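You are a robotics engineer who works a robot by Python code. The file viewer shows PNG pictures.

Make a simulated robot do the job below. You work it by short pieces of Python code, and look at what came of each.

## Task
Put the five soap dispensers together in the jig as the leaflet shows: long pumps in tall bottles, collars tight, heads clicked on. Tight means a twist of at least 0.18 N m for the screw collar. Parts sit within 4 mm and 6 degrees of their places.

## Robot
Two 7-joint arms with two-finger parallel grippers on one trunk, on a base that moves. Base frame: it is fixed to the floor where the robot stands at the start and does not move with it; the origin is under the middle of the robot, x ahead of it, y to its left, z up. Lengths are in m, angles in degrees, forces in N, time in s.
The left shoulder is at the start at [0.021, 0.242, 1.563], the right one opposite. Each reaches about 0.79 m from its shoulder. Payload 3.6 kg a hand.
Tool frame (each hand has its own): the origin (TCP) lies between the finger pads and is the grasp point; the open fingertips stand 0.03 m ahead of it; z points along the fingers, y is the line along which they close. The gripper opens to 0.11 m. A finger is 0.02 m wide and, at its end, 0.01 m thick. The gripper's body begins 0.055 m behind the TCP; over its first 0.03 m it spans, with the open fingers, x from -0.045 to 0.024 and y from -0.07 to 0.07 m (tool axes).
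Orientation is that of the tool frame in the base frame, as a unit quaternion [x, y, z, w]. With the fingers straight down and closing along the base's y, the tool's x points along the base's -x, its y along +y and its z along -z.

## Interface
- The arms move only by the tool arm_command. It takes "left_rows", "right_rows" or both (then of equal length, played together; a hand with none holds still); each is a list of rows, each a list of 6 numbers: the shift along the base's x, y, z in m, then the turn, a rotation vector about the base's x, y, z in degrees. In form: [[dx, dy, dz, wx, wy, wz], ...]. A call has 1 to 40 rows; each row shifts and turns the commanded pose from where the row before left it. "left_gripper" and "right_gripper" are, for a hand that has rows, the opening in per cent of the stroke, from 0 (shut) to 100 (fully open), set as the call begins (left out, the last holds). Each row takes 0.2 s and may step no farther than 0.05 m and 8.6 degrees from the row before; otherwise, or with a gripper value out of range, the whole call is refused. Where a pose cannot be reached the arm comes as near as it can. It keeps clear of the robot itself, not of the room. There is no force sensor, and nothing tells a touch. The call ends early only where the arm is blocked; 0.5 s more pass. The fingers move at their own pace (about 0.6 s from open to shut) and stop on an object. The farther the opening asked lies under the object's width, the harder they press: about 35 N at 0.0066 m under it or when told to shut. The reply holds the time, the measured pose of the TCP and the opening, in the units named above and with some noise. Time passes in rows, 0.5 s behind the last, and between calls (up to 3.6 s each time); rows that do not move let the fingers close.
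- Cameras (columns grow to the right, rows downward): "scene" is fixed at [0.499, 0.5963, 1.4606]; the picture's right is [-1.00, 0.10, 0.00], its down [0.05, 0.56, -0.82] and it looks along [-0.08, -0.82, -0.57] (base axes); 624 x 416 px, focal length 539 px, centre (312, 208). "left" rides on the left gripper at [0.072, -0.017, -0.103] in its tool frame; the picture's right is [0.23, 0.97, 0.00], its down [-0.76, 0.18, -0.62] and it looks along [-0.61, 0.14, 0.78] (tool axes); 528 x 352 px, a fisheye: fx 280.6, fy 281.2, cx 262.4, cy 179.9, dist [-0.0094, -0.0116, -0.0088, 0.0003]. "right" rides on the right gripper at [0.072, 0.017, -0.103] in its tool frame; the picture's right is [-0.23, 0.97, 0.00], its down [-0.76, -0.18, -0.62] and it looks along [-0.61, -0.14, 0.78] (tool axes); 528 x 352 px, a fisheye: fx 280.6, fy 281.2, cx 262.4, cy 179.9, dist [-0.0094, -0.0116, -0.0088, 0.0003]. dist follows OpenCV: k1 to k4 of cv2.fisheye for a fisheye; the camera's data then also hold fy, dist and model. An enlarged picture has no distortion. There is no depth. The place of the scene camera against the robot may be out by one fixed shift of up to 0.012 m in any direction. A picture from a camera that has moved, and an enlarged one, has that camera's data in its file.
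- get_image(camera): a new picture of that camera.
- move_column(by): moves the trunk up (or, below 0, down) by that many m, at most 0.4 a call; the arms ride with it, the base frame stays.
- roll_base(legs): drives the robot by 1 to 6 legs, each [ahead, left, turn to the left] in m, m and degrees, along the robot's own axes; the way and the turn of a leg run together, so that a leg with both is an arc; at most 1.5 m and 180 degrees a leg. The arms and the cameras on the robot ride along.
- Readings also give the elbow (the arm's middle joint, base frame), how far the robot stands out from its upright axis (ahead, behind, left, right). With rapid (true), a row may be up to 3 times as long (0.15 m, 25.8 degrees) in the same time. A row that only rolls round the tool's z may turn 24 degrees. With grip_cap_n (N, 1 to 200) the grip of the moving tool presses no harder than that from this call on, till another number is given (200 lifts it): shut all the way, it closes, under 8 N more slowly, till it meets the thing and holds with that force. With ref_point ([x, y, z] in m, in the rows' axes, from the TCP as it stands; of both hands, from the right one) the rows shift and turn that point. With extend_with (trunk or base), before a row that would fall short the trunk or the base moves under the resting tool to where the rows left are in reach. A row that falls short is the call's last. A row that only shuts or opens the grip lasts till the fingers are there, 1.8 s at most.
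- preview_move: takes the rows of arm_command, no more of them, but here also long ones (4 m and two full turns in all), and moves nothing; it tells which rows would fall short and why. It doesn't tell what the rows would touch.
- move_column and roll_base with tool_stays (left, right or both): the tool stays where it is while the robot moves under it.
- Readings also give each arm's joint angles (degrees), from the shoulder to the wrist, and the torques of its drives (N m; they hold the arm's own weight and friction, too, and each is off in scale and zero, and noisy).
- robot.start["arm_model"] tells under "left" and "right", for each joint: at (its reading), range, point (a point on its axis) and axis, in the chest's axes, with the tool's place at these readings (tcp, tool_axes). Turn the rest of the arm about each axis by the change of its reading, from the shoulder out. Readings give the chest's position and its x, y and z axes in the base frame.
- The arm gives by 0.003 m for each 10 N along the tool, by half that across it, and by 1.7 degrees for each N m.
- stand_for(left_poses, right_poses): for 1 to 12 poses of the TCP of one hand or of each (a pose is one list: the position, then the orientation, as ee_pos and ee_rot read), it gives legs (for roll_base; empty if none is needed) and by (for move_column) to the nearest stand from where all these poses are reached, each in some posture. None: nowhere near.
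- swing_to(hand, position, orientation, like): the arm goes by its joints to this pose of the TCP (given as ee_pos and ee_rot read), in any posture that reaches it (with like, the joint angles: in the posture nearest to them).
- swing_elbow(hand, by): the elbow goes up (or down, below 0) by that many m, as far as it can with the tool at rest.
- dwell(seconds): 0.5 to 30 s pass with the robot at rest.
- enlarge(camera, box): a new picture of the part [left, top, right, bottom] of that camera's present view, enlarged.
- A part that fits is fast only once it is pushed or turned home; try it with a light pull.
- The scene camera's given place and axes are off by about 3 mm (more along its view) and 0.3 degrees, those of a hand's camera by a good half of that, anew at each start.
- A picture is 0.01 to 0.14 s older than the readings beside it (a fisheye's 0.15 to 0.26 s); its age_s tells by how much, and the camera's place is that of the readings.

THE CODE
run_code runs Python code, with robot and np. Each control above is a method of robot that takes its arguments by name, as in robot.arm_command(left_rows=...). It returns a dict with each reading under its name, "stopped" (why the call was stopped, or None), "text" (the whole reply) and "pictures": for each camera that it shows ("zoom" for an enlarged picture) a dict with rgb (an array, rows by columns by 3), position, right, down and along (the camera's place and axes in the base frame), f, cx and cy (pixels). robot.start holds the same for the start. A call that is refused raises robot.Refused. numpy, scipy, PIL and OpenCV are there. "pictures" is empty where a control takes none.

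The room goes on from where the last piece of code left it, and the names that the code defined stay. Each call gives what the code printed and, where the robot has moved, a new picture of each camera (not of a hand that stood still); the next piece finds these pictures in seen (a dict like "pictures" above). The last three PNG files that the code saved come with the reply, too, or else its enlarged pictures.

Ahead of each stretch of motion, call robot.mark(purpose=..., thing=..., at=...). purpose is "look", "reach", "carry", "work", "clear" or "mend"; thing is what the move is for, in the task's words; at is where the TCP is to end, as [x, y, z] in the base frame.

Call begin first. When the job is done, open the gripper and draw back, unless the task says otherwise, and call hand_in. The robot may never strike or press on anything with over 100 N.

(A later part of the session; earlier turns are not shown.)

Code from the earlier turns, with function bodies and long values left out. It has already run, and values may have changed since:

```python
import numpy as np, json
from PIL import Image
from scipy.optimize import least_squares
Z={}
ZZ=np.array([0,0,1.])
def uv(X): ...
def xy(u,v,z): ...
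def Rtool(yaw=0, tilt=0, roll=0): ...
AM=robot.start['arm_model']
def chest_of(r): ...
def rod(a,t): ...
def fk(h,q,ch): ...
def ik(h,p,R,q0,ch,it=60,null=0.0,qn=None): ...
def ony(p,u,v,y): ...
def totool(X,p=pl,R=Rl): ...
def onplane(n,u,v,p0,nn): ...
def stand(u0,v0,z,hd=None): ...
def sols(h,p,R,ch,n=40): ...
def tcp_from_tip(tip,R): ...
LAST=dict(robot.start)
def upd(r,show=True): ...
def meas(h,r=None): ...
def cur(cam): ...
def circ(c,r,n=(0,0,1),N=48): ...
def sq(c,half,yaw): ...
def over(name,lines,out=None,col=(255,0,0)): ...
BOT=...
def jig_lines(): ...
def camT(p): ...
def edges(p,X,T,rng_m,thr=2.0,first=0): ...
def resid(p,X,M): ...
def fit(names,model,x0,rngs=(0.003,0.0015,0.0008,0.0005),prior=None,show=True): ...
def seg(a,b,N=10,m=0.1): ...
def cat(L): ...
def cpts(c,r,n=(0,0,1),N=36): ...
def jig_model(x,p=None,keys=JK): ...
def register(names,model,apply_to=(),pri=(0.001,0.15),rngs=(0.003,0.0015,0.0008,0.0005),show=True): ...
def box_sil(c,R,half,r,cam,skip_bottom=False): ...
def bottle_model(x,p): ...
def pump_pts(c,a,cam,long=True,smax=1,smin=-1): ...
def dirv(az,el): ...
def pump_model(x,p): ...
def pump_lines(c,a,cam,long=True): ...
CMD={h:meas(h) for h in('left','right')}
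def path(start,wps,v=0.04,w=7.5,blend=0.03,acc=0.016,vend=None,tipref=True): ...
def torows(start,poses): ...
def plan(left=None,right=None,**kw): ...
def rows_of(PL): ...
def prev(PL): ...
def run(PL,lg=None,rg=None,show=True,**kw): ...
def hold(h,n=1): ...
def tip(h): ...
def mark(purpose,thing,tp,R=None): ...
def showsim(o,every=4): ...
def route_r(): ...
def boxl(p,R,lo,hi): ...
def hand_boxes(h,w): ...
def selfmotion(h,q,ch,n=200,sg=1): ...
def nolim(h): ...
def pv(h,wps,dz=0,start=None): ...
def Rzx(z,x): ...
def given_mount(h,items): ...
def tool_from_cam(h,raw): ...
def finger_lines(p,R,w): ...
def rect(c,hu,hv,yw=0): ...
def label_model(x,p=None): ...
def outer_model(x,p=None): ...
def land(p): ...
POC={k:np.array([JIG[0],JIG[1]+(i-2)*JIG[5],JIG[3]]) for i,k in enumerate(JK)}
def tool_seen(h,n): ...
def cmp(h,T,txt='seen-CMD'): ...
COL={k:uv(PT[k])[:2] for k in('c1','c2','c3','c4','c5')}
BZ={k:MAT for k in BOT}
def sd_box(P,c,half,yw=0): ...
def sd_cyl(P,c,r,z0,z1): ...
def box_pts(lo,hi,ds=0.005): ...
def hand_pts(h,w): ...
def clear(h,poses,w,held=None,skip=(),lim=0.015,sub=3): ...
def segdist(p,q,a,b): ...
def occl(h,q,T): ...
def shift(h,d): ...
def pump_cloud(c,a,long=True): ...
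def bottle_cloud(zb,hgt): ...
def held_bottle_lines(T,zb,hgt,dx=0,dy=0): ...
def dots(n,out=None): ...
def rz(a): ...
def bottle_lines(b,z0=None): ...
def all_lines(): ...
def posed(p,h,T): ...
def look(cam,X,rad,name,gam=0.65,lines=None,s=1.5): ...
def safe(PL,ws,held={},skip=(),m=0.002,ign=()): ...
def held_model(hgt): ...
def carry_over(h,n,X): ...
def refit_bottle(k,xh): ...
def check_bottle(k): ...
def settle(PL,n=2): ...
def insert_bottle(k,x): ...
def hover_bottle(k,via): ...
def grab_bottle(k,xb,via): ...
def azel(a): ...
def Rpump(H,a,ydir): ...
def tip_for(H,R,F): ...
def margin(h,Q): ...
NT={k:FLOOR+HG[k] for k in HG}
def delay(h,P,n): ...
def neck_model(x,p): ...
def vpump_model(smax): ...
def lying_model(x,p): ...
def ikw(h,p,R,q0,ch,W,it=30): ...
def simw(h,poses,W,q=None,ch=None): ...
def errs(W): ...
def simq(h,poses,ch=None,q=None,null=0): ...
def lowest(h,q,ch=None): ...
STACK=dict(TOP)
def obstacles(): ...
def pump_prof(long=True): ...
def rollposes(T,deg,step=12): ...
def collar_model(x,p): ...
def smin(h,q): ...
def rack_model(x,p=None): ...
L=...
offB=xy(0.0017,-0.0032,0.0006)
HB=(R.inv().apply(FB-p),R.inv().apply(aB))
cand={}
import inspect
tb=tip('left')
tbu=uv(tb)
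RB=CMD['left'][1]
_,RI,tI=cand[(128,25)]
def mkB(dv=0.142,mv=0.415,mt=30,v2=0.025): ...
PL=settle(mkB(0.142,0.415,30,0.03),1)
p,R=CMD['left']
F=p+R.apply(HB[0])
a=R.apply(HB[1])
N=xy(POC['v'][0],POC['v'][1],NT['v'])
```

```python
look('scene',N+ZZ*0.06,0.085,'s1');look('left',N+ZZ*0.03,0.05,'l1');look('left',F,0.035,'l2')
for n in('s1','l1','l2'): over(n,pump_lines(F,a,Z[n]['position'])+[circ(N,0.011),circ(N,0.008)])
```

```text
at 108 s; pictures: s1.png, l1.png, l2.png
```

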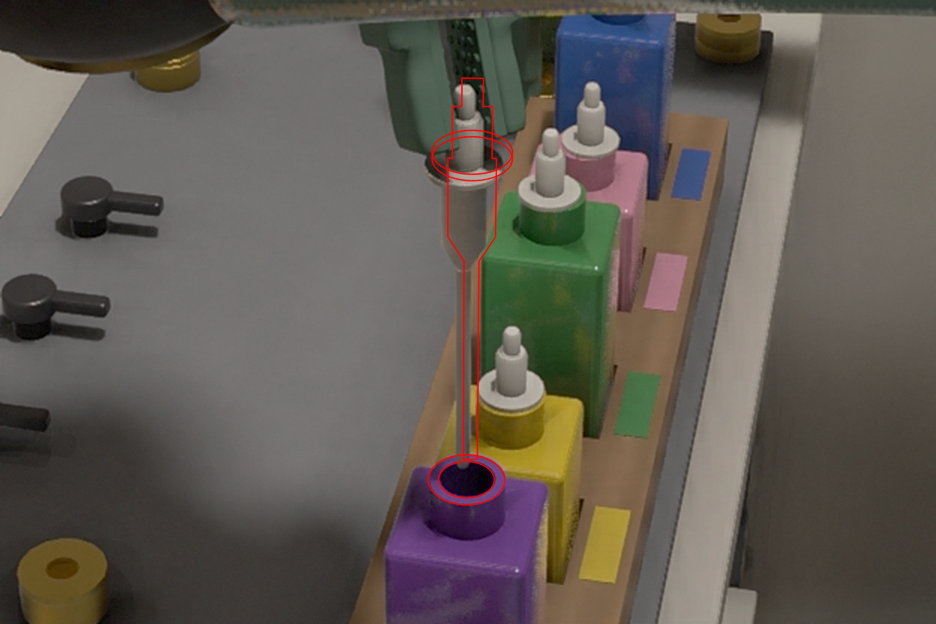

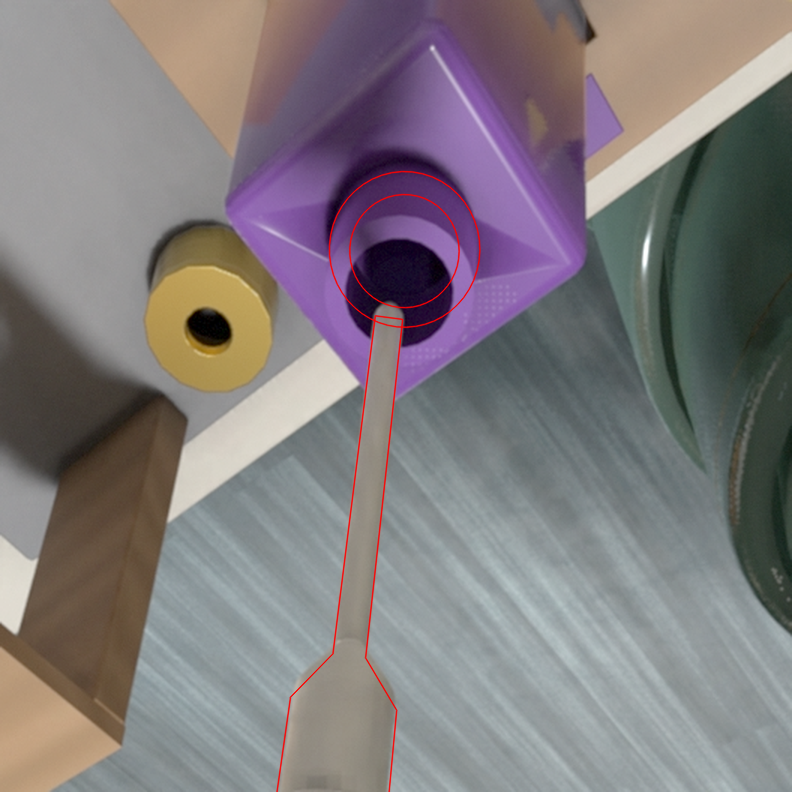

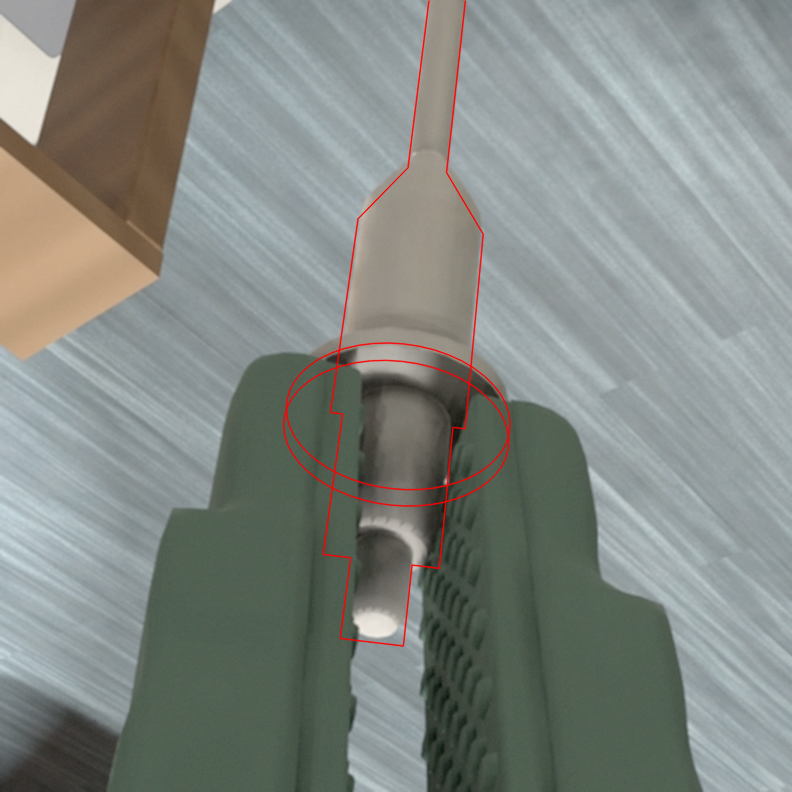

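```python
xs=fit(['s1'],pump_model,[*uv(F+[0,0,-0.002]),0,-90],prior=[0.004,0.002,0.004,100,1])
print(uv(meas('left')[0]-CMD['left'][0]))
xn=fit(['l1'],neck_model,[POC['v'][0]-0.003,POC['v'][1]+0.005,NT['v']],rngs=(0.004,0.002,0.001,0.0005),prior=[1,1,0.0003])
xl=fit(['l1','l2'],pump_model,[*uv(F),0,-90],prior=[0.002,0.002,0.002,100,1])
```

```text
fit ['s1'] [  0.4053   0.1744   1.0886 -57.2679 -98.3644] n 139 inl 0.50 med 0.30mm
[ 0.0016  0.0002 -0.0005]
fit ['l1'] [0.4013 0.1748 0.9809] n 71 inl 0.97 med 0.03mm
fit ['l1', 'l2'] [  0.4039   0.1736   1.0927 -39.9582 -89.0753] n 151 inl 0.94 med 0.08mm
at 108 s; pictures: none, as the robot has not moved
```

```python
t0=tip('left')
tend=t0+xy(-0.0012,-0.0008,0)-xy(0,0,0)+ZZ*(-0.066)
mark('carry','long pump into the purple bottle',t0+ZZ*(-0.111),RI)
PL=settle(plan(left=[(t0+(tend-t0)*np.array([1,1,0.2]),RI,0.015),(tend,RI,0.025)]),1)
if safe(PL,{'left':10},skip=()):
    r=run(PL)
    p,R=CMD['left'];F=p+R.apply(HB[0]);a=R.apply(HB[1]);print(uv(F),uv(a))
    look('scene',N+ZZ*0.025,0.05,'s1');look('left',N+ZZ*0.02,0.04,'l1')
    for n in('s1','l1'): over(n,pump_lines(F,a,Z[n]['position'])+[circ(N,0.011),circ(N,0.008)])
```

```text
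preview {'left': 6} every row is in reach
clear left {}
left t 109.6 tip [0.4049 0.1729 1.0331] err mm [2.2 0.5 0.9] deg [-0.32  0.09  0.23] w 0.0089 
    q [80.6, 8.7, -93.9, 94.6, -136.7, 131.4, -11.7] tq [10.9, -0.32, 6.97, -0.23, -0.1, 0.51, -0.12] elbow [0.414 0.391 1.265] chest z 1.3337
[0.4022 0.1734 1.0259] [ 0. -0. -1.]
at 110 s; pictures: scene, left, s1.png, l1.png
```

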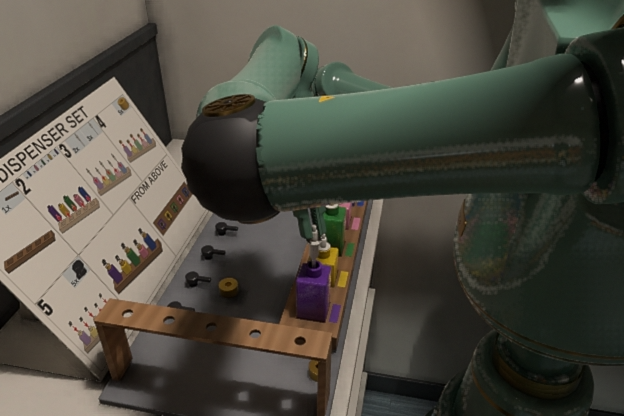

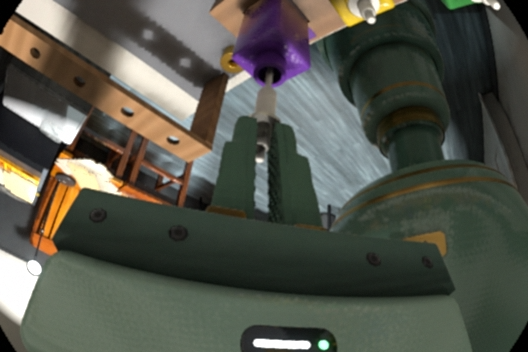

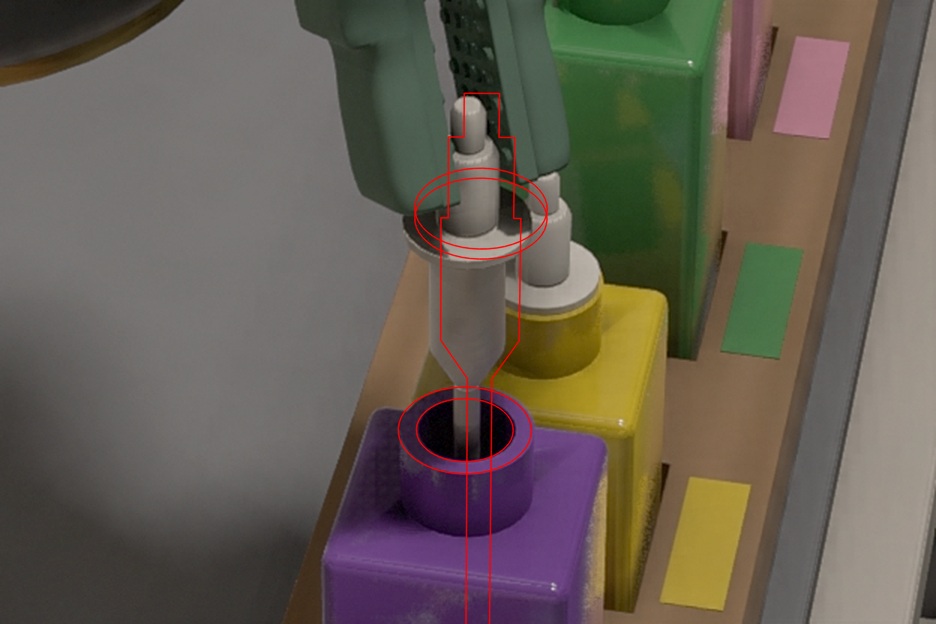

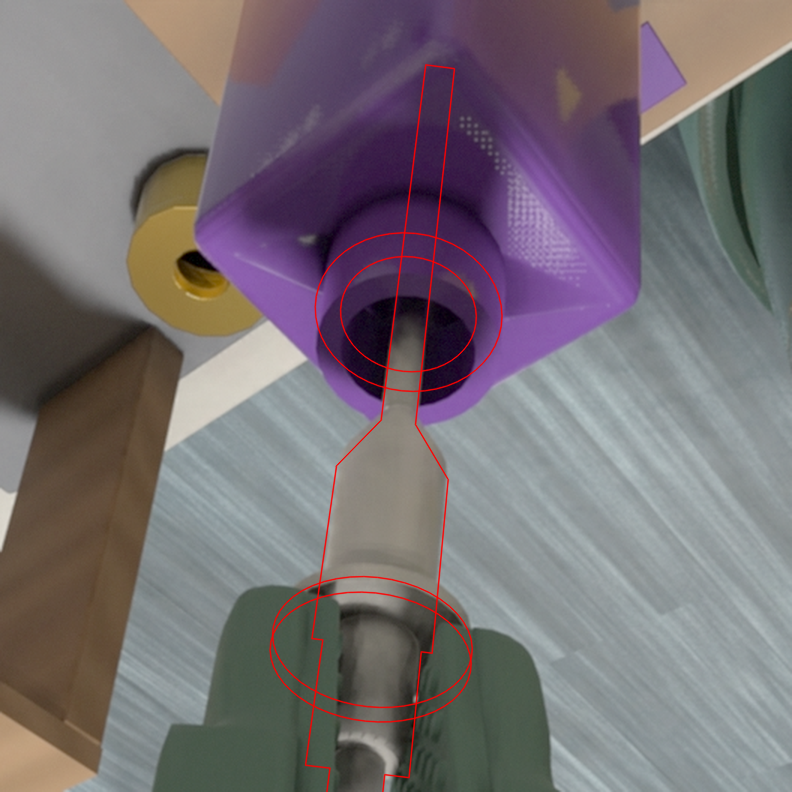

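```python
xs=fit(['s1'],pump_model,[*uv(F+[0.002,0,-0.001]),0,-90],prior=[0.004,0.002,0.004,100,0.3])
xn=fit(['l1'],neck_model,[POC['v'][0]-0.003,POC['v'][1]+0.003,NT['v']],rngs=(0.003,0.002,0.001,0.0005),prior=[1,1,0.003])
xl=fit(['l1'],lambda x,p:pump_pts(xy(*x[:3]),dirv(x[3],x[4]),p['position'],smax=0.036),[*uv(F),0,-90],prior=[0.002,0.002,0.002,100,1])
xn2=fit(['s1'],neck_model,[POC['v'][0],POC['v'][1],NT['v']],rngs=(0.001,0.0005),prior=[1,1,0.0001])
# joint: true pump flange position P, hand camera sees neck - pump relative vector along its ray
c=uv(Z['l1']['position']);dn=xn-c;dn/=np.linalg.norm(dn)
cs=uv(Z['s1']['position']);ds=xs[:3]-cs;ds/=np.linalg.norm(ds)
Fh=uv(F)+[0,0,-0.001]
# unknown tool offset d: neck_true - d lies on ray (c,dn); Fh+d lies on ray (cs,ds)
def f(d):
    a_=xn2-d-c;b_=Fh+d-cs
    return np.r_[a_-dn*(a_@dn),b_-ds*(b_@ds)]
s=least_squares(f,np.zeros(3));print('d',s.x*1000,'res',s.fun*1000,'pump',Fh+s.x,'neck',xn2)
```

```text
fit ['s1'] [  0.4042   0.174    1.0257  10.6233 -89.8743] n 94 inl 0.76 med 0.13mm
fit ['l1'] [0.4016 0.1738 0.9805] n 70 inl 0.99 med 0.04mm
fit ['l1'] [  0.3988   0.1752   1.0235  26.1726 -86.6488] n 52 inl 0.67 med 0.14mm
fit ['s1'] [0.4047 0.1708 0.9795] n 73 inl 0.99 med 0.07mm
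d [ 2.6556 -2.5222 -1.6975] res [ 0.0335  0.0155 -0.0113  0.0335  0.0155 -0.0113] pump [0.4049 0.1709 1.0232] neck [0.4047 0.1708 0.9795]
at 110 s; pictures: none, as the robot has not moved
```

```python
t0=tip('left');tend=t0-ZZ*0.0437
PL=plan(left=[(t0-ZZ*0.036,RI,0.016),(tend,RI,0.006)])
if safe(PL,{'left':10},ign=('fing-Bv',)):
    mark('carry','long pump into the purple bottle',tend,RI)
    r=run(PL)
    p,R=CMD['left'];F=p+R.apply(HB[0]);a=R.apply(HB[1]);print(uv(F),uv(a))
    look('scene',N+ZZ*0.005,0.035,'s1',lines=[circ(N,0.011)])
```

```text
preview {'left': 5} every row is in reach
clear left {'fing-Bv': (np.float64(4.9), 4)}
left t 111.0 tip [0.4037 0.1727 0.991 ] err mm [0.9 0.1 2.5] deg [-0.14 -0.09  0.18] w 0.0089 
    q [76.2, 8.0, -96.3, 91.2, -138.7, 126.7, -10.8] tq [9.55, -1.3, 6.12, 0.39, -0.12, 0.25, -0.09] elbow [0.407 0.385 1.239] chest z 1.3338
[0.4022 0.1734 0.9822] [-0. -0. -1.]
at 111 s; pictures: scene, left, s1.png
```

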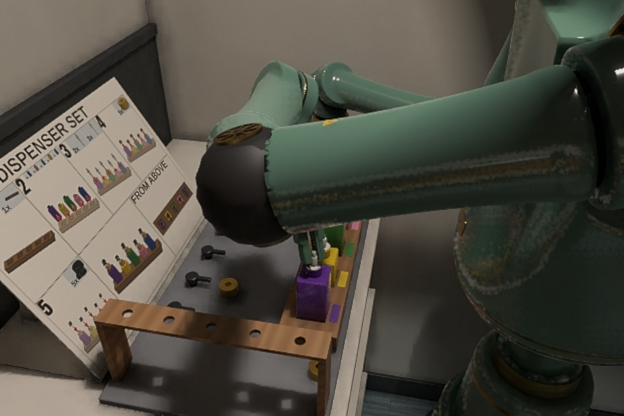

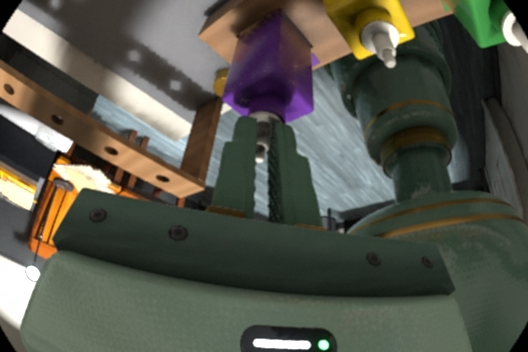

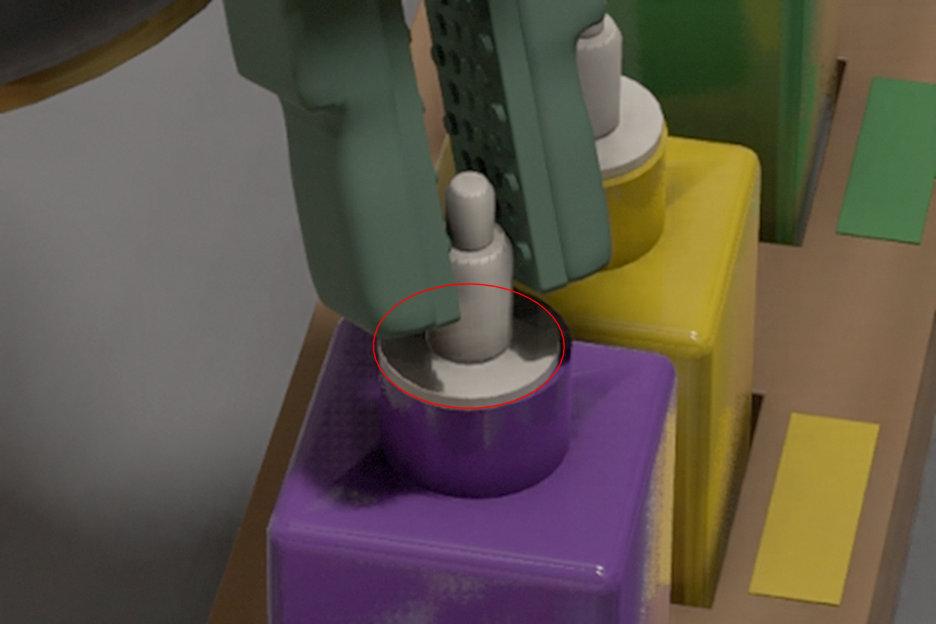

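```python
STACK['v']=list(STACK['g'])
print(AM['left']['rg'].T, AM['right']['rg'].T)
def T_(tp,R): return (tcp_from_tip(np.array(tp),R),R)
st=CMD['left']
for k in 'vy':
    top=xy(POC[k][0],POC[k][1],NT[k]-0.008)
    P0=path(st,[(tip('left')+ZZ*0.05,RI),(top+ZZ*0.05,Rtool(128)),(top,Rtool(128))])
    S0=simq('left',P0);print(k,np.round(S0[-1][0]),np.round(S0[-1][3],3))
    for sg in(1,-1):
        P=rollposes(P0[-1],sg*200,10);S=simq('left',P,q=S0[-1][0])
        for i in range(3,len(P),4): print('  yaw',128+sg*(i+1)*10,np.round(S[i][0]),'%.4f'%S[i][1],np.round(S[i][3],3))
```

```text
[[ -66.  -23. -147.    2. -164. -164. -172.]
 [ 170.  147.  147.  144.  164.  164.  172.]] [[ -66.  -23. -147.    2. -164. -164. -172.]
 [ 170.  147.  147.  144.  164.  164.  172.]]
v [  66.   21.  -88.  112. -153.  112.    1.] [0.378 0.459 1.197]
  yaw 168 [  58.   21.  -81.  112. -163.  121.   33.] 0.0000 [0.361 0.456 1.167]
  yaw 208 [  58.   21.  -81.  112. -163.  121.   73.] 0.0000 [0.361 0.456 1.167]
  yaw 248 [  58.   21.  -81.  112. -163.  121.  113.] 0.0000 [0.361 0.456 1.167]
  yaw 288 [  58.   21.  -81.  112. -163.  121.  153.] 0.0000 [0.361 0.456 1.167]
  yaw 328 [  51.   19.  -66.  102. -163.  131.  163.] 0.0235 [0.345 0.451 1.141]
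  yaw 88 [  73.   21.  -96.  112. -144.  102.  -31.] 0.0000 [0.392 0.458 1.228]
  yaw 48 [  80.   20. -103.  112. -136.   94.  -65.] 0.0000 [0.403 0.453 1.259]
  yaw 8 [  86.   18. -110.  112. -130.   85. -100.] 0.0000 [0.411 0.444 1.288]
  yaw -32 [  92.   16. -116.  112. -123.   78. -135.] 0.0000 [0.416 0.433 1.315]
  yaw -72 [  97.   13. -122.  112. -118.   70. -172.] 0.0000 [0.419 0.419 1.34 ]
y [  63.    7.  -90.   98. -155.  109.    3.] [0.381 0.384 1.178]
  yaw 168 [  58.    7.  -85.   98. -163.  116.   37.] 0.0000 [0.368 0.383 1.157]
  yaw 208 [  58.    7.  -85.   98. -163.  116.   77.] 0.0000 [0.368 0.383 1.157]
  yaw 248 [  58.    7.  -85.   98. -163.  116.  117.] 0.0000 [0.368 0.383 1.157]
  yaw 288 [  58.    7.  -85.   98. -163.  116.  157.] 0.0000 [0.368 0.383 1.157]
  yaw 328 [  53.    5.  -72.   85. -163.  125.  167.] 0.0230 [0.356 0.37  1.141]
  yaw 88 [  70.    7.  -98.   98. -145.  100.  -29.] 0.0000 [0.397 0.382 1.208]
  yaw 48 [  76.    6. -104.   98. -136.   92.  -63.] 0.0000 [0.408 0.376 1.238]
  yaw 8 [  82.    4. -111.   98. -128.   84.  -98.] 0.0000 [0.415 0.367 1.265]
  yaw -32 [  87.    2. -116.   98. -121.   77. -134.] 0.0000 [0.419 0.356 1.29 ]
  yaw -72 [  92.   -1. -121.   98. -115.   70. -171.] 0.0000 [0.42  0.345 1.311]
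at 111 s; pictures: none, as the robot has not moved
```

```python
r1=robot.enlarge(camera='scene',box=[85,85,175,175]);Image.fromarray((255*(r1['pictures']['zoom']['rgb']/255.)**0.8).astype(np.uint8)).resize((900,900),Image.LANCZOS).save('a1.png')
r1=robot.enlarge(camera='scene',box=[30,220,190,370]);Image.fromarray((255*(r1['pictures']['zoom']['rgb']/255.)**0.8).astype(np.uint8)).resize((960,900),Image.LANCZOS).save('a2.png')
```

```text
at 111 s; pictures: a1.png, a2.png
```

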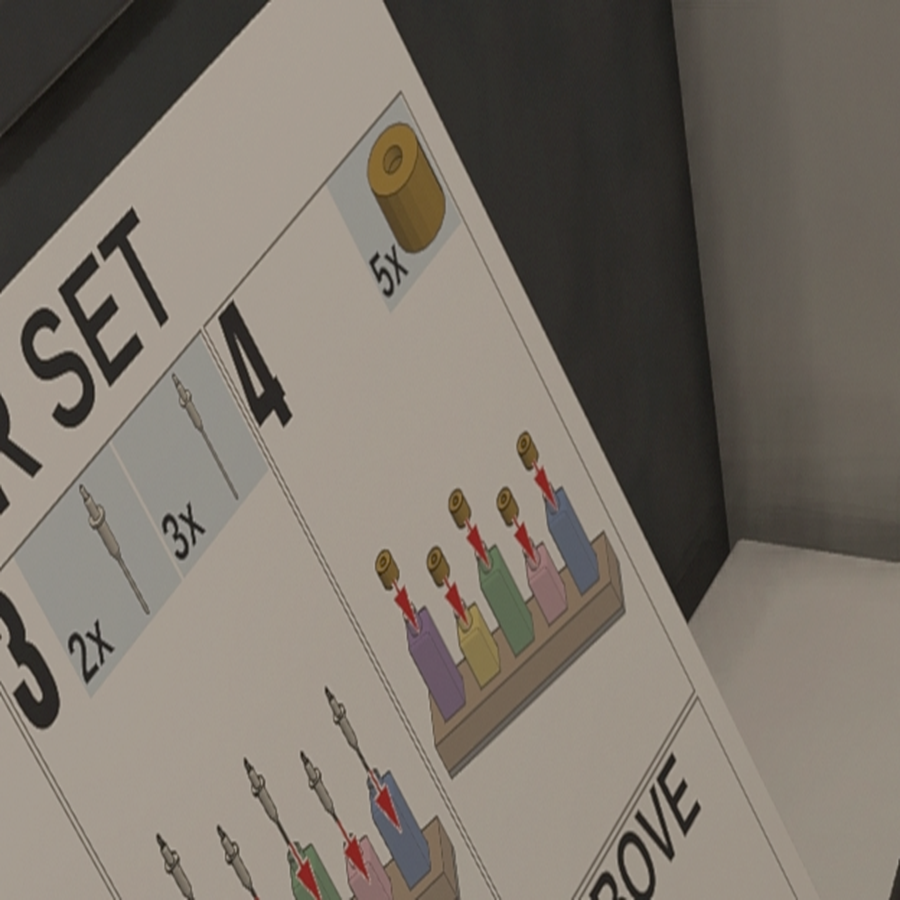

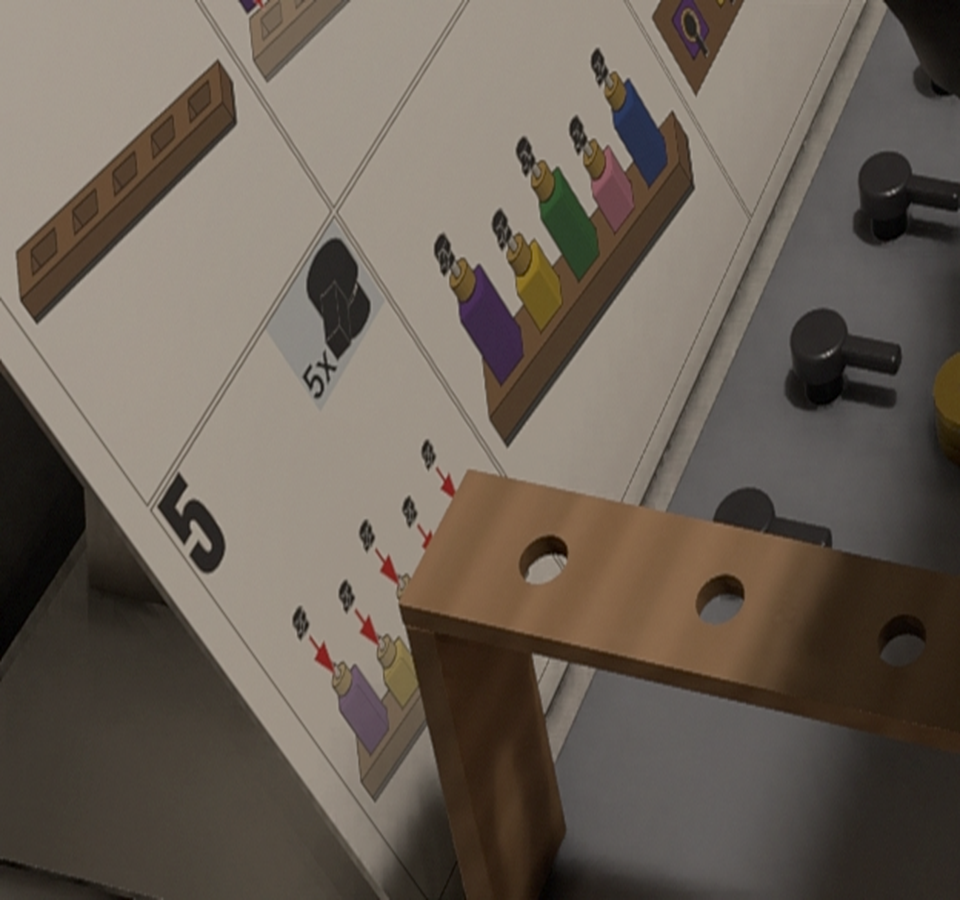

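```python
print(LAST['right_joint angles'],uv(LAST['right_elbow']))
G=lambda k,z: xy(POC[k][0],POC[k][1],NT[k]+z)
tr=tip('right')
for yw in(90,150,200):
    wp=[(tr+ZZ*0.06,Rtool(-20)),(xy(0.465,-0.17,1.03),Rtool(-20+(yw+20)*0.35)),(xy(0.43,-0.05,1.04),Rtool(-20+(yw+20)*0.8)),(G('g',0.03),Rtool(yw))]
    P=path(CMD['right'],wp);S=simq('right',P);print('yaw',yw,len(P),np.round(S[-1][0]),np.round(S[-1][3],3),'min elbow v',min(s[3][1] for s in S).round(3),max(s[1] for s in S))
    Td=T_(G('g',-0.01),Rtool(yw));P2=[Td]+rollposes(Td,-300,10);S2=simq('right',P2,q=S[-1][0])
    for i in range(0,len(P2),5): print('    yaw',yw-10*i,np.round(S2[i][0]),'%.4f'%S2[i][1],np.round(S2[i][3],3))
```

```text
[7.9, 19.0, 1.2, 98.9, 66.8, -130.7, 69.3] [ 0.1641 -0.2152  1.0434]
yaw 90 19 [  40.   25.  -53.  122.  125. -164.   56.] [ 0.299 -0.22   1.11 ] min elbow v -0.309 2.356611729861161e-05
    yaw 90 [  29.   21.  -47.  119.  112. -164.   45.] 0.0000 [ 0.26  -0.201  1.074]
    yaw 40 [  35.   25.  -53.  119.  106. -150.   89.] 0.0000 [ 0.277 -0.22   1.093]
    yaw -10 [  39.   28.  -59.  119.  103. -142.  136.] 0.0000 [ 0.292 -0.233  1.111]
    yaw -60 [ 113.   12. -143.  119.   97.  -45.  171.] 0.0000 [ 0.407 -0.158  1.417]
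    yaw -110 [ 110.   17. -143.  107.  133.  -43.  171.] 0.0242 [ 0.404 -0.186  1.402]
    yaw -160 [ 102.   30. -143.  104.  154.  -27.  171.] 0.0408 [ 0.387 -0.253  1.353]
    yaw -210 [  87.   32. -143.  137.  155.   77.  159.] 0.0477 [ 0.378 -0.262  1.283]
yaw 150 27 [  40.   25.  -53.  122.  125. -164.   -4.] [ 0.299 -0.22   1.11 ] min elbow v -0.308 3.29062030782678e-05
    yaw 150 [  29.   21.  -47.  119.  112. -164.  -15.] 0.0000 [ 0.26  -0.201  1.074]
    yaw 100 [  35.   25.  -53.  119.  106. -150.   29.] 0.0000 [ 0.277 -0.22   1.093]
    yaw 50 [  39.   28.  -59.  119.  103. -142.   76.] 0.0000 [ 0.292 -0.233  1.111]
    yaw 0 [  43.   30.  -64.  119.  102. -135.  124.] 0.0000 [ 0.303 -0.242  1.126]
    yaw -50 [  58.   34.  -80.  119.   99. -116.  170.] 0.0000 [ 0.338 -0.26   1.181]
    yaw -100 [ 113.   13. -145.  109.  128.  -41.  171.] 0.0188 [ 0.405 -0.166  1.416]
    yaw -150 [ 105.   25. -145.  103.  153.  -32.  171.] 0.0364 [ 0.396 -0.229  1.373]
yaw 200 34 [  40.   25.  -53.  122.  125. -164.  -54.] [ 0.299 -0.22   1.11 ] min elbow v -0.307 2.019247434344222e-05
    yaw 200 [  29.   21.  -47.  119.  112. -164.  -65.] 0.0000 [ 0.26  -0.201  1.074]
    yaw 150 [  35.   25.  -53.  119.  106. -150.  -21.] 0.0000 [ 0.277 -0.22   1.093]
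    yaw 100 [  39.   28.  -59.  119.  103. -142.   26.] 0.0000 [ 0.292 -0.233  1.111]
    yaw 50 [  43.   30.  -64.  119.  102. -135.   74.] 0.0000 [ 0.303 -0.242  1.126]
    yaw 0 [  47.   31.  -68.  119.  101. -130.  123.] 0.0000 [ 0.313 -0.248  1.14 ]
    yaw -50 [  51.   32.  -72.  119.  100. -125.  172.] 0.0000 [ 0.321 -0.253  1.153]
    yaw -100 [ 110.   18. -141.  108.  125.  -46.  172.] 0.0207 [ 0.405 -0.187  1.4  ]
at 111 s; pictures: none, as the robot has not moved
```

```python
print(COL)
tl=tip('left')
for nm,c,yws in(('c5',COL['c5'],(270,90)),('c4',COL['c4'],(128,180,230,270))):
    for yw in yws:
        for z in(0.93,0.8647):
            wp=[(tl+ZZ*0.045,RI),(xy((c[0]+0.405)/2,(c[1]+0.17)/2,1.05),Rtool((128+yw)/2)),(xy(c[0],c[1],1.02),Rtool(yw)),(xy(c[0],c[1],z),Rtool(yw))]
            P=path(CMD['left'],wp);S=simq('left',P)
            print(nm,yw,z,len(P),np.round(S[-1][0]),np.round(S[-1][3],3),'%.4f'%max(s[1] for s in S))
```

```text
{'c1': array([ 0.3753, -0.2864]), 'c2': array([ 0.4502, -0.2159]), 'c3': array([ 0.6174, -0.2093]), 'c4': array([0.5511, 0.1254]), 'c5': array([0.3797, 0.2513])}
c5 270 0.93 25 [  51.   36.  -82.  121. -164.  112.  135.] [0.314 0.533 1.158] 0.0000
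c5 270 0.8647 27 [  48.   34.  -88.  111. -163.   99.  139.] [0.305 0.525 1.142] 0.0000
c5 90 0.93 13 [  67.   36.  -99.  121. -150.   97.  -30.] [0.35  0.533 1.212] 0.0000
c5 90 0.8647 14 [  60.   34. -102.  111. -153.   88.  -30.] [0.339 0.522 1.18 ] 0.0000
c4 128 0.93 11 [  67.    3.  -84.   65. -145.   99.  -21.] [0.392 0.362 1.199] 0.0000
c4 128 0.8647 13 [  61.   -1.  -84.   52. -146.   90.  -23.] [0.375 0.338 1.17 ] 0.0000
c4 180 0.93 14 [  61.    2.  -73.   64. -160.  108.   24.] [0.378 0.356 1.173] 0.0000
c4 180 0.8647 16 [  55.   -2.  -72.   52. -161.   97.   22.] [0.36  0.333 1.15 ] 0.0000
c4 230 0.93 20 [  59.    2.  -70.   64. -164.  110.   71.] [0.374 0.354 1.167] 0.0000
c4 230 0.8647 22 [  54.   -3.  -69.   52. -164.   98.   71.] [0.357 0.331 1.146] 0.0000
c4 270 0.93 25 [  59.    1.  -70.   64. -164.  110.  111.] [0.374 0.353 1.167] 0.0000
c4 270 0.8647 27 [  54.   -3.  -69.   52. -164.   98.  111.] [0.357 0.331 1.146] 0.0000
at 111 s; pictures: none, as the robot has not moved
```

```python
TG=[G('g',0.0),G('g',0.04),G('p',0),G('b',0)]
for nm,q in(('c5 270 hi',[51,36,-82,121,-164,112,135]),('c5 270 lo',[48,34,-88,111,-163,99,139]),('c4 180 hi',[61,2,-73,64,-160,108,24]),('c4 230 lo',[54,-3,-69,52,-164,98,71])):
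    print(nm,occl('left',np.array(q,float),TG))
c=COL['c5']
for dv in(0,-0.002,-0.003):
    print(dv);clear('left',[T_(xy(c[0],c[1]+dv,0.8647),Rtool(270))],45,skip=('c5',))
```

```text
c5 270 hi [-53, -47, -46, -19]
c5 270 lo [-16, 8, -3, 37]
c4 180 hi [-46, -30, -40, -15]
c4 230 lo [-28, -10, -22, 4]
0
clear left {'fing-mat': (np.float64(2.7), 0), 'body-beam': (np.float64(4.0), 0), 'body-leg1': (np.float64(4.0), 0), 'body-Bv': (np.float64(14.7), 0), 'cam-beam': (np.float64(14.2), 0), 'cam-leg1': (np.float64(14.7), 0)}
-0.002
clear left {'fing-mat': (np.float64(2.7), 0), 'body-beam': (np.float64(6.0), 0), 'body-leg1': (np.float64(6.0), 0), 'body-Bv': (np.float64(12.7), 0), 'cam-beam': (np.float64(14.2), 0), 'cam-leg1': (np.float64(14.7), 0)}
-0.003
clear left {'fing-mat': (np.float64(2.7), 0), 'body-beam': (np.float64(7.0), 0), 'body-leg1': (np.float64(7.0), 0), 'body-Bv': (np.float64(11.7), 0), 'cam-beam': (np.float64(14.2), 0), 'cam-leg1': (np.float64(14.7), 0)}
at 111 s; pictures: none, as the robot has not moved
```

```python
def collar_cloud(dx=0,dy=0,zb=0.0327): return np.vstack([circ((dx,dy,z),0.0148,N=16) for z in(zb,zb-0.008,zb-0.0157)])
c=COL['c5'];tl=tip('left');tr=tip('right')
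RC5=Rtool(270);h5=xy(c[0],c[1]-0.003,0.905)
PLl=delay('left',path(CMD['left'],[(tl+ZZ*0.05,RI,0.03),(xy(0.392,0.21,1.06),Rtool(200)),(xy(c[0],c[1]-0.006,1.03),Rtool(262)),(xy(c[0],c[1]-0.004,0.98),RC5,0.03),(h5,RC5,0.025)]),2)
yw=200;RG=Rtool(yw)
PLr=delay('right',path(CMD['right'],[(tr+ZZ*0.05,Rtool(-20),0.03),(xy(0.468,-0.15,1.03),Rtool(12)),(xy(0.45,-0.04,1.045),Rtool(100)),(G('g',0.05),Rtool(185)),(G('g',0.035),RG)]),1)
PL=settle({'left':PLl,'right':PLr},1)
print(len(PLl),len(PLr))
for h in PL:
    S=simq(h,PL[h]);Q=np.array([LAST[h+'_joint angles']]+[s[0] for s in S]);print(h,np.round(Q[-1]),'margin',margin(h,Q).round(),'elbow v',min(s[3][1] for s in S).round(3),max(s[3][1] for s in S).round(3))
c2=COL.pop('c2')
ok=safe(PL,{'left':45,'right':29},{'right':collar_cloud()},ign=('held-mat','fing-mat'))
```

```text
29 34
left [  50.   35.  -84.  117. -164.  107.  137.] margin [89. 31. 50. 15.  0. 25. 35.] elbow v 0.385 0.531
right [  41.   25.  -54.  123.  126. -163.  -54.] margin [74. 41. 92. 20. 32.  1. 73.] elbow v -0.304 -0.211
preview {'left': 35, 'right': 35} every row is in reach
clear left {'fing-Bv': (np.float64(12.6), 0), 'fing-Tv': (np.float64(12.3), 0)}
clear right {'fing-mat': (np.float64(2.7), 0), 'fing-jig': (np.float64(11.3), 0), 'held-mat': (np.float64(0.0), 0), 'held-Tg': (np.float64(14.1), 33)}
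at 111 s; pictures: scene
```

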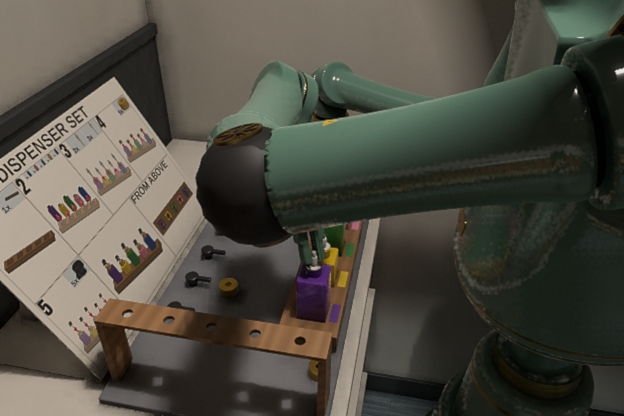

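```python
P1={'left':delay('left',path(CMD['left'],[(tl+ZZ*0.04,RI,0.03)],vend=0.02),2)}
mark('clear','pump in the purple bottle',tl+ZZ*0.04,RI);run(P1,lg=45)
P2=settle(plan(left=[(xy(0.395,0.205,1.055),Rtool(190)),(xy(c[0],c[1]-0.006,1.03),Rtool(262)),(xy(c[0],c[1]-0.004,0.98),RC5,0.03),(h5,RC5,0.025)]),1)
if safe(P2,{'left':45}):
    mark('reach','collar for the purple bottle',h5,RC5);run(P2)
```

```text
left t 112.9 tip [0.4036 0.1719 1.0288] err mm [ 0.8 -0.7  0.2] deg [-0.1   0.02  0.19] w 0.0446 
    q [80.8, 8.5, -94.8, 94.4, -135.7, 130.0, -10.7] tq [10.56, -0.9, 6.72, -0.61, -0.06, 0.45, -0.14] elbow [0.412 0.386 1.262] chest z 1.3337
preview {'left': 26} every row is in reach
clear left {}
left t 118.3 tip [0.3811 0.2478 0.9066] err mm [ 1.3 -0.6  1.6] deg [ 0.21 -0.3  -0.19] w 0.0446 
    q [54.8, 35.5, -89.0, 117.6, -160.2, 104.0, 140.5] tq [6.86, 1.64, 5.7, 2.41, -0.33, 0.16, -0.05] elbow [0.32  0.527 1.166] chest z 1.3315
at 118 s; pictures: scene, left
```

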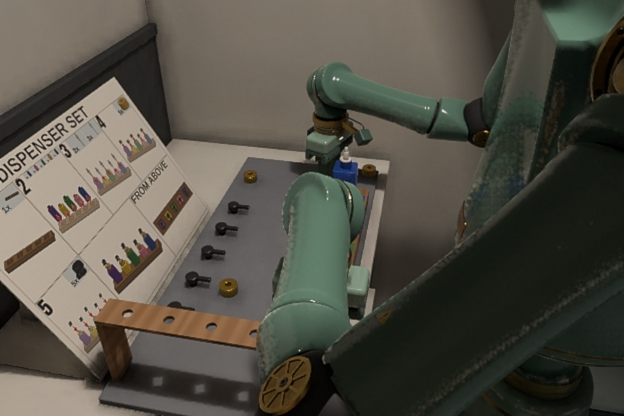

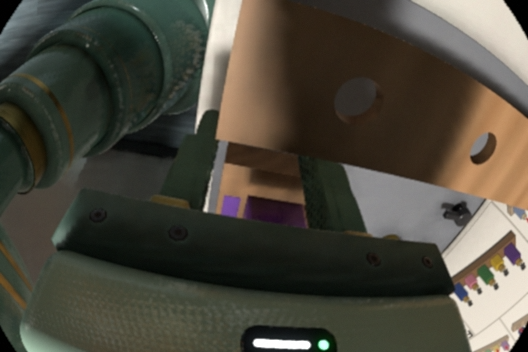

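```python
xc=fit(['l1'],collar_model,[COL['c5'][0]-0.003,COL['c5'][1]+0.003,0.8777+0.0017],rngs=(0.003,0.002,0.001,0.0005),prior=[1,1,0.0001])
print('c5 from older picture (with tool offset)',xc+np.array([2.66,-2.52,-1.7])/1000,COL['c5'])
over('l1',[circ(xy(*xc),0.0146),circ(xy(*xc),0.0055)],'a1')
L=[np.array([xy(0.3605,0.2793,0.9745),xy(0.6475,0.2793,0.9745)]),np.array([xy(0.3605,0.2793,0.9745),xy(0.3605,0.3203,0.9745)])]
look('left',xy(0.39,0.27,0.9745),0.05,'l3')
over('l3',L+[circ(xy(*COL['c5'],0.8777),0.0146)]+finger_lines(CMD['left'],0.0446) if False else L+[circ(xy(*COL['c5'],0.8777),0.0146)])
```

```text
fit ['l1'] [0.3783 0.2543 0.8794] n 71 inl 0.87 med 0.13mm
c5 from older picture (with tool offset) [0.381  0.2518 0.8777] [0.3797 0.2513]
at 118 s; pictures: a1.png, l3.png
```

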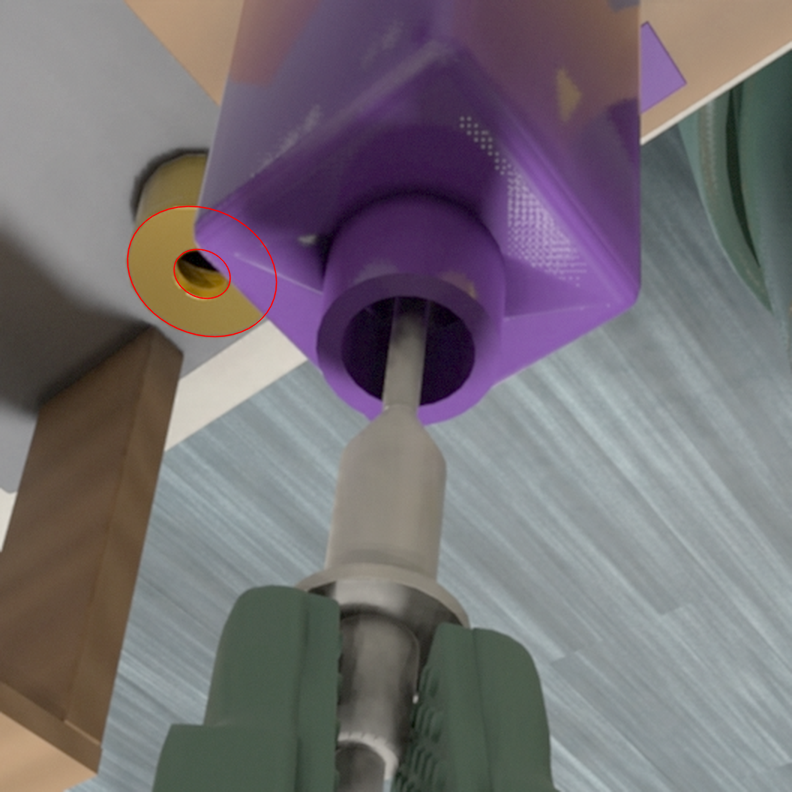

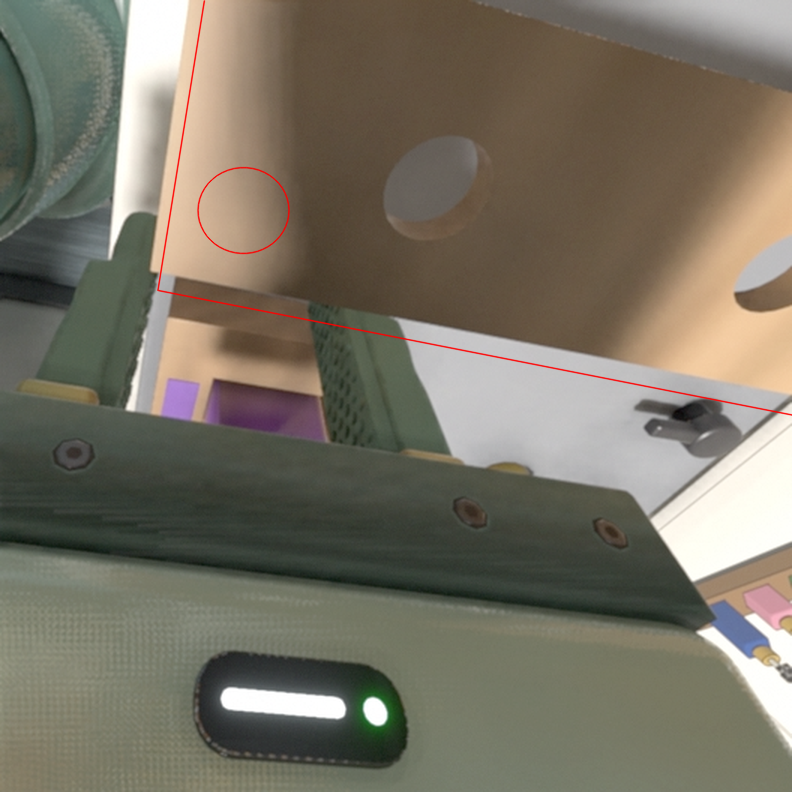

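```python
g5=xy(COL['c5'][0],COL['c5'][1]-0.002,0.8642)
P=plan(left=[(g5,RC5,0.014)])
if safe(P,{'left':45},skip=('c5',),ign=('fing-mat',)):
    mark('reach','collar for the purple bottle',g5,RC5);r=run(P)
    if not r.get('stopped') and np.linalg.norm(meas('left')[0]-CMD['left'][0])<0.0035:
        r=run(hold('left',1),lg=0)
```

```text
preview {'left': 4} every row is in reach
clear left {'body-beam': (np.float64(6.0), 3), 'body-leg1': (np.float64(6.0), 3), 'body-Bv': (np.float64(12.4), 2), 'fing-mat': (np.float64(2.2), 3), 'cam-beam': (np.float64(13.7), 3), 'cam-leg1': (np.float64(14.2), 3)}
left t 119.6 tip [0.3801 0.2495 0.8662] err mm [0.3 0.  2. ] deg [ 0.21 -0.3  -0.19] w 0.0446 
    q [50.2, 34.4, -89.5, 111.8, -162.1, 98.5, 140.2] tq [6.34, 1.52, 5.77, 1.91, -0.26, 0.06, -0.14] elbow [0.31  0.525 1.145] chest z 1.3315
left t 120.1 tip [0.3821 0.2488 0.8652] err mm [ 2.3 -0.6  1. ] deg [ 0.12 -0.23  0.13] w 0.0291 
    q [50.2, 34.3, -89.4, 111.7, -162.1, 98.6, 140.2] tq [7.03, 1.94, 5.32, 2.09, -0.27, 0.13, -0.14] elbow [0.31  0.524 1.148] chest z 1.3315
at 120 s; pictures: scene, left
```

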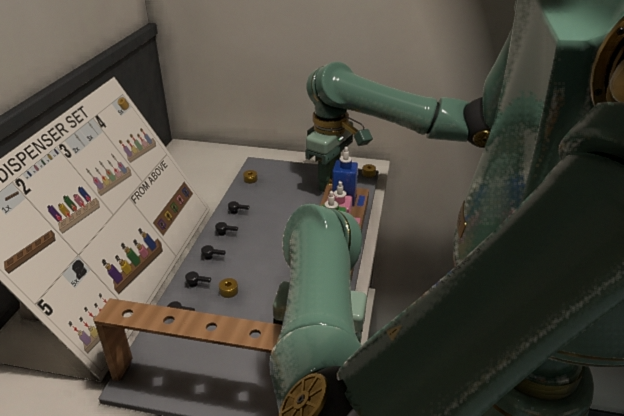

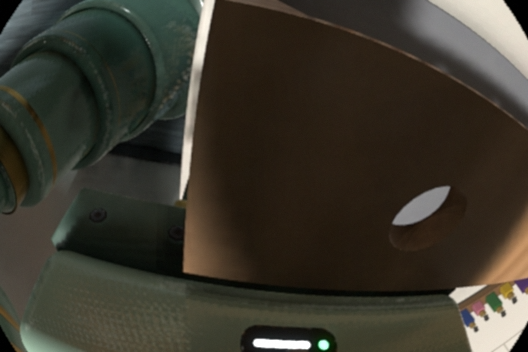

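```python
tr=tip('right')
P=settle(plan(right=[(tr+ZZ*0.05,Rtool(-20),0.03),(xy(0.468,-0.15,1.03),Rtool(12)),(xy(0.45,-0.04,1.045),Rtool(100)),(G('g',0.048),Rtool(185)),(G('g',0.033),RG)]),1)
if safe(P,{'right':29},{'right':collar_cloud()},ign=('held-mat','fing-mat')):
    mark('carry','collar onto the green bottle',G('g',0.033),RG);r=run(P)
    p,R=CMD['right'];C=p+R.apply([0,0,0.017])
    L=[circ(C,0.0146),circ(C,0.0055),circ(C-ZZ*0.0157,0.0146),circ(G('g',0.002),0.01025),circ(G('g',0),0.011),circ(G('g',0.016),0.0051)]+bottle_lines(BOT['g'],BZ['g'])
    look('right',G('g',0.025),0.04,'r1',lines=L);look('scene',G('g',0.025),0.04,'s1',lines=L)
```

```text
preview {'right': 34} every row is in reach
clear right {'fing-mat': (np.float64(6.3), 0), 'fing-jig': (np.float64(11.3), 0), 'held-mat': (np.float64(3.6), 0), 'held-Tg': (np.float64(13.1), 32), 'fing-Tg': (np.float64(14.3), 32)}
right t 127.3 tip [0.4048 0.0217 1.0135] err mm [-0.2  0.1  1. ] deg [-0.07  0.22 -0.38] w 0.029 
    q [51.2, 30.0, -64.6, 122.6, 114.3, -140.5, -66.2] tq [11.91, 0.36, 5.62, 3.09, 0.05, -0.01, -0.03] elbow [ 0.325 -0.247  1.153] chest z 1.3316
at 127 s; pictures: scene, right, r1.png, s1.png
```

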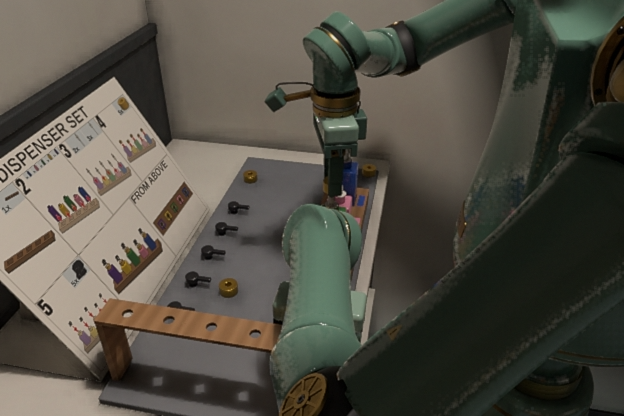

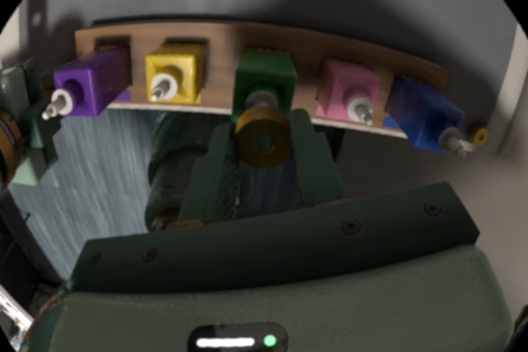

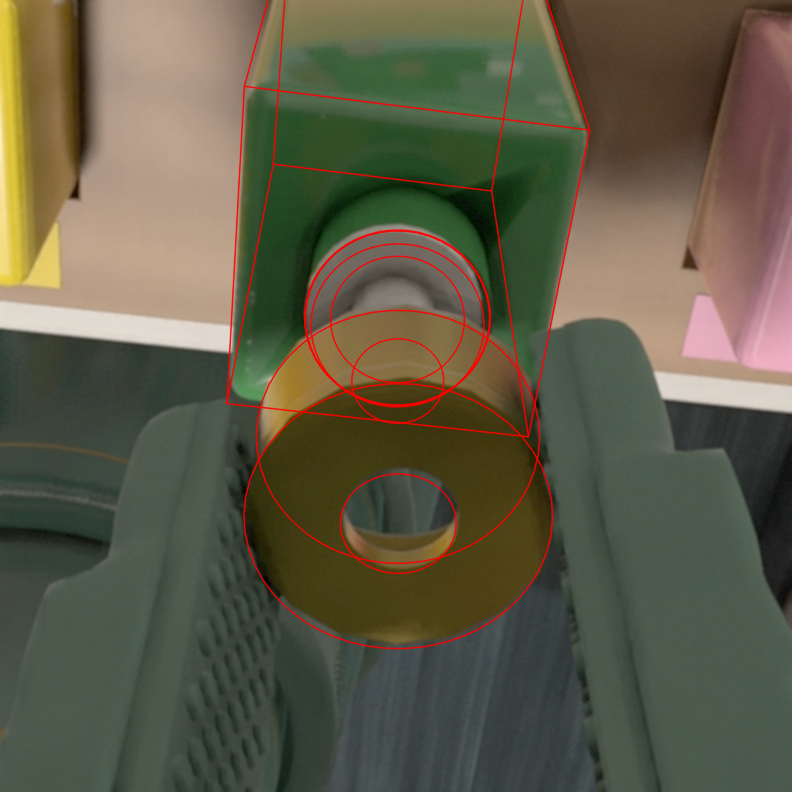

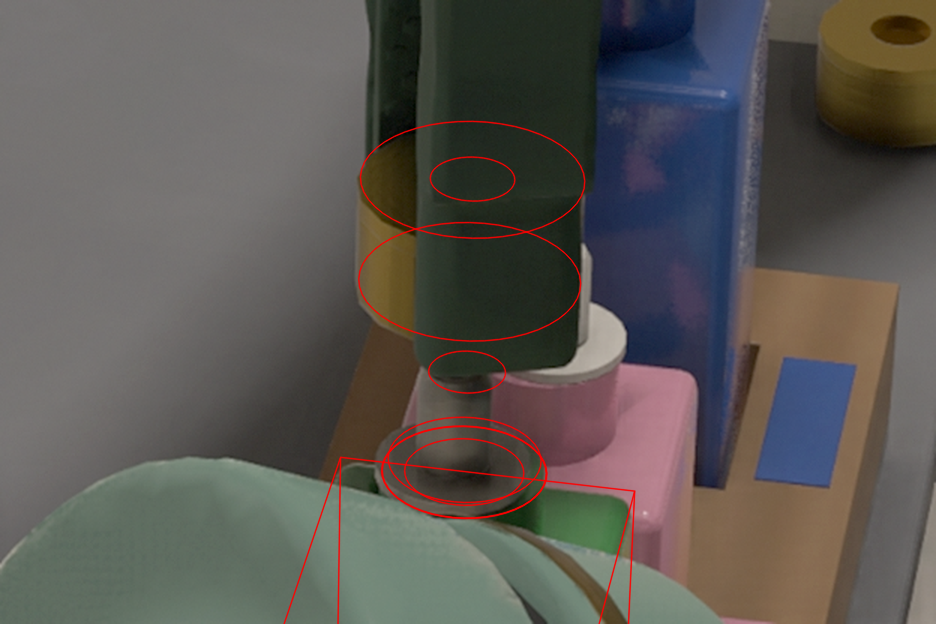

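```python
def GG(k,z,du=0,dv=0): return xy(POC[k][0]+du,POC[k][1]+dv,NT[k]+z)
P=plan(right=[(GG('g',0.015,0.0006,-0.0002),RG,0.012),(GG('g',-0.002,0.0004,-0.0002),RG,0.005)])
def shot(h,k,z=0.005,sc=True):
    p,R=CMD[h];C=p+R.apply([0,0,0.017])
    L=[circ(C,0.0146),circ(C,0.0055),circ(C-ZZ*0.0157,0.0146),circ(G(k,0.016),0.0051),circ(G(k,0.0245),0.0027)]
    look(h,G(k,z),0.035,'r1',lines=L+bottle_lines(BOT[k],BZ[k])[:1])
    if sc: look('scene',G(k,z+0.005),0.035,'s1',lines=L)
if safe(P,{'right':29}):
    mark('carry','collar onto the green bottle',GG('g',-0.002),RG);r=run(P);shot('right','g')
```

```text
preview {'right': 6} every row is in reach
clear right {'fing-Tg': (np.float64(3.7), 5), 'fing-Bg': (np.float64(3.2), 5)}
right t 128.8 tip [0.4046 0.0218 0.9771] err mm [-0.8  0.3 -0.4] deg [-0.07  0.22 -0.38] w 0.029 
    q [43.5, 28.6, -61.8, 119.9, 105.9, -139.8, -72.1] tq [10.03, 0.84, 5.04, 3.53, -0.31, -0.06, -0.05] elbow [ 0.306 -0.239  1.122] chest z 1.3319
at 129 s; pictures: scene, right, r1.png, s1.png
```

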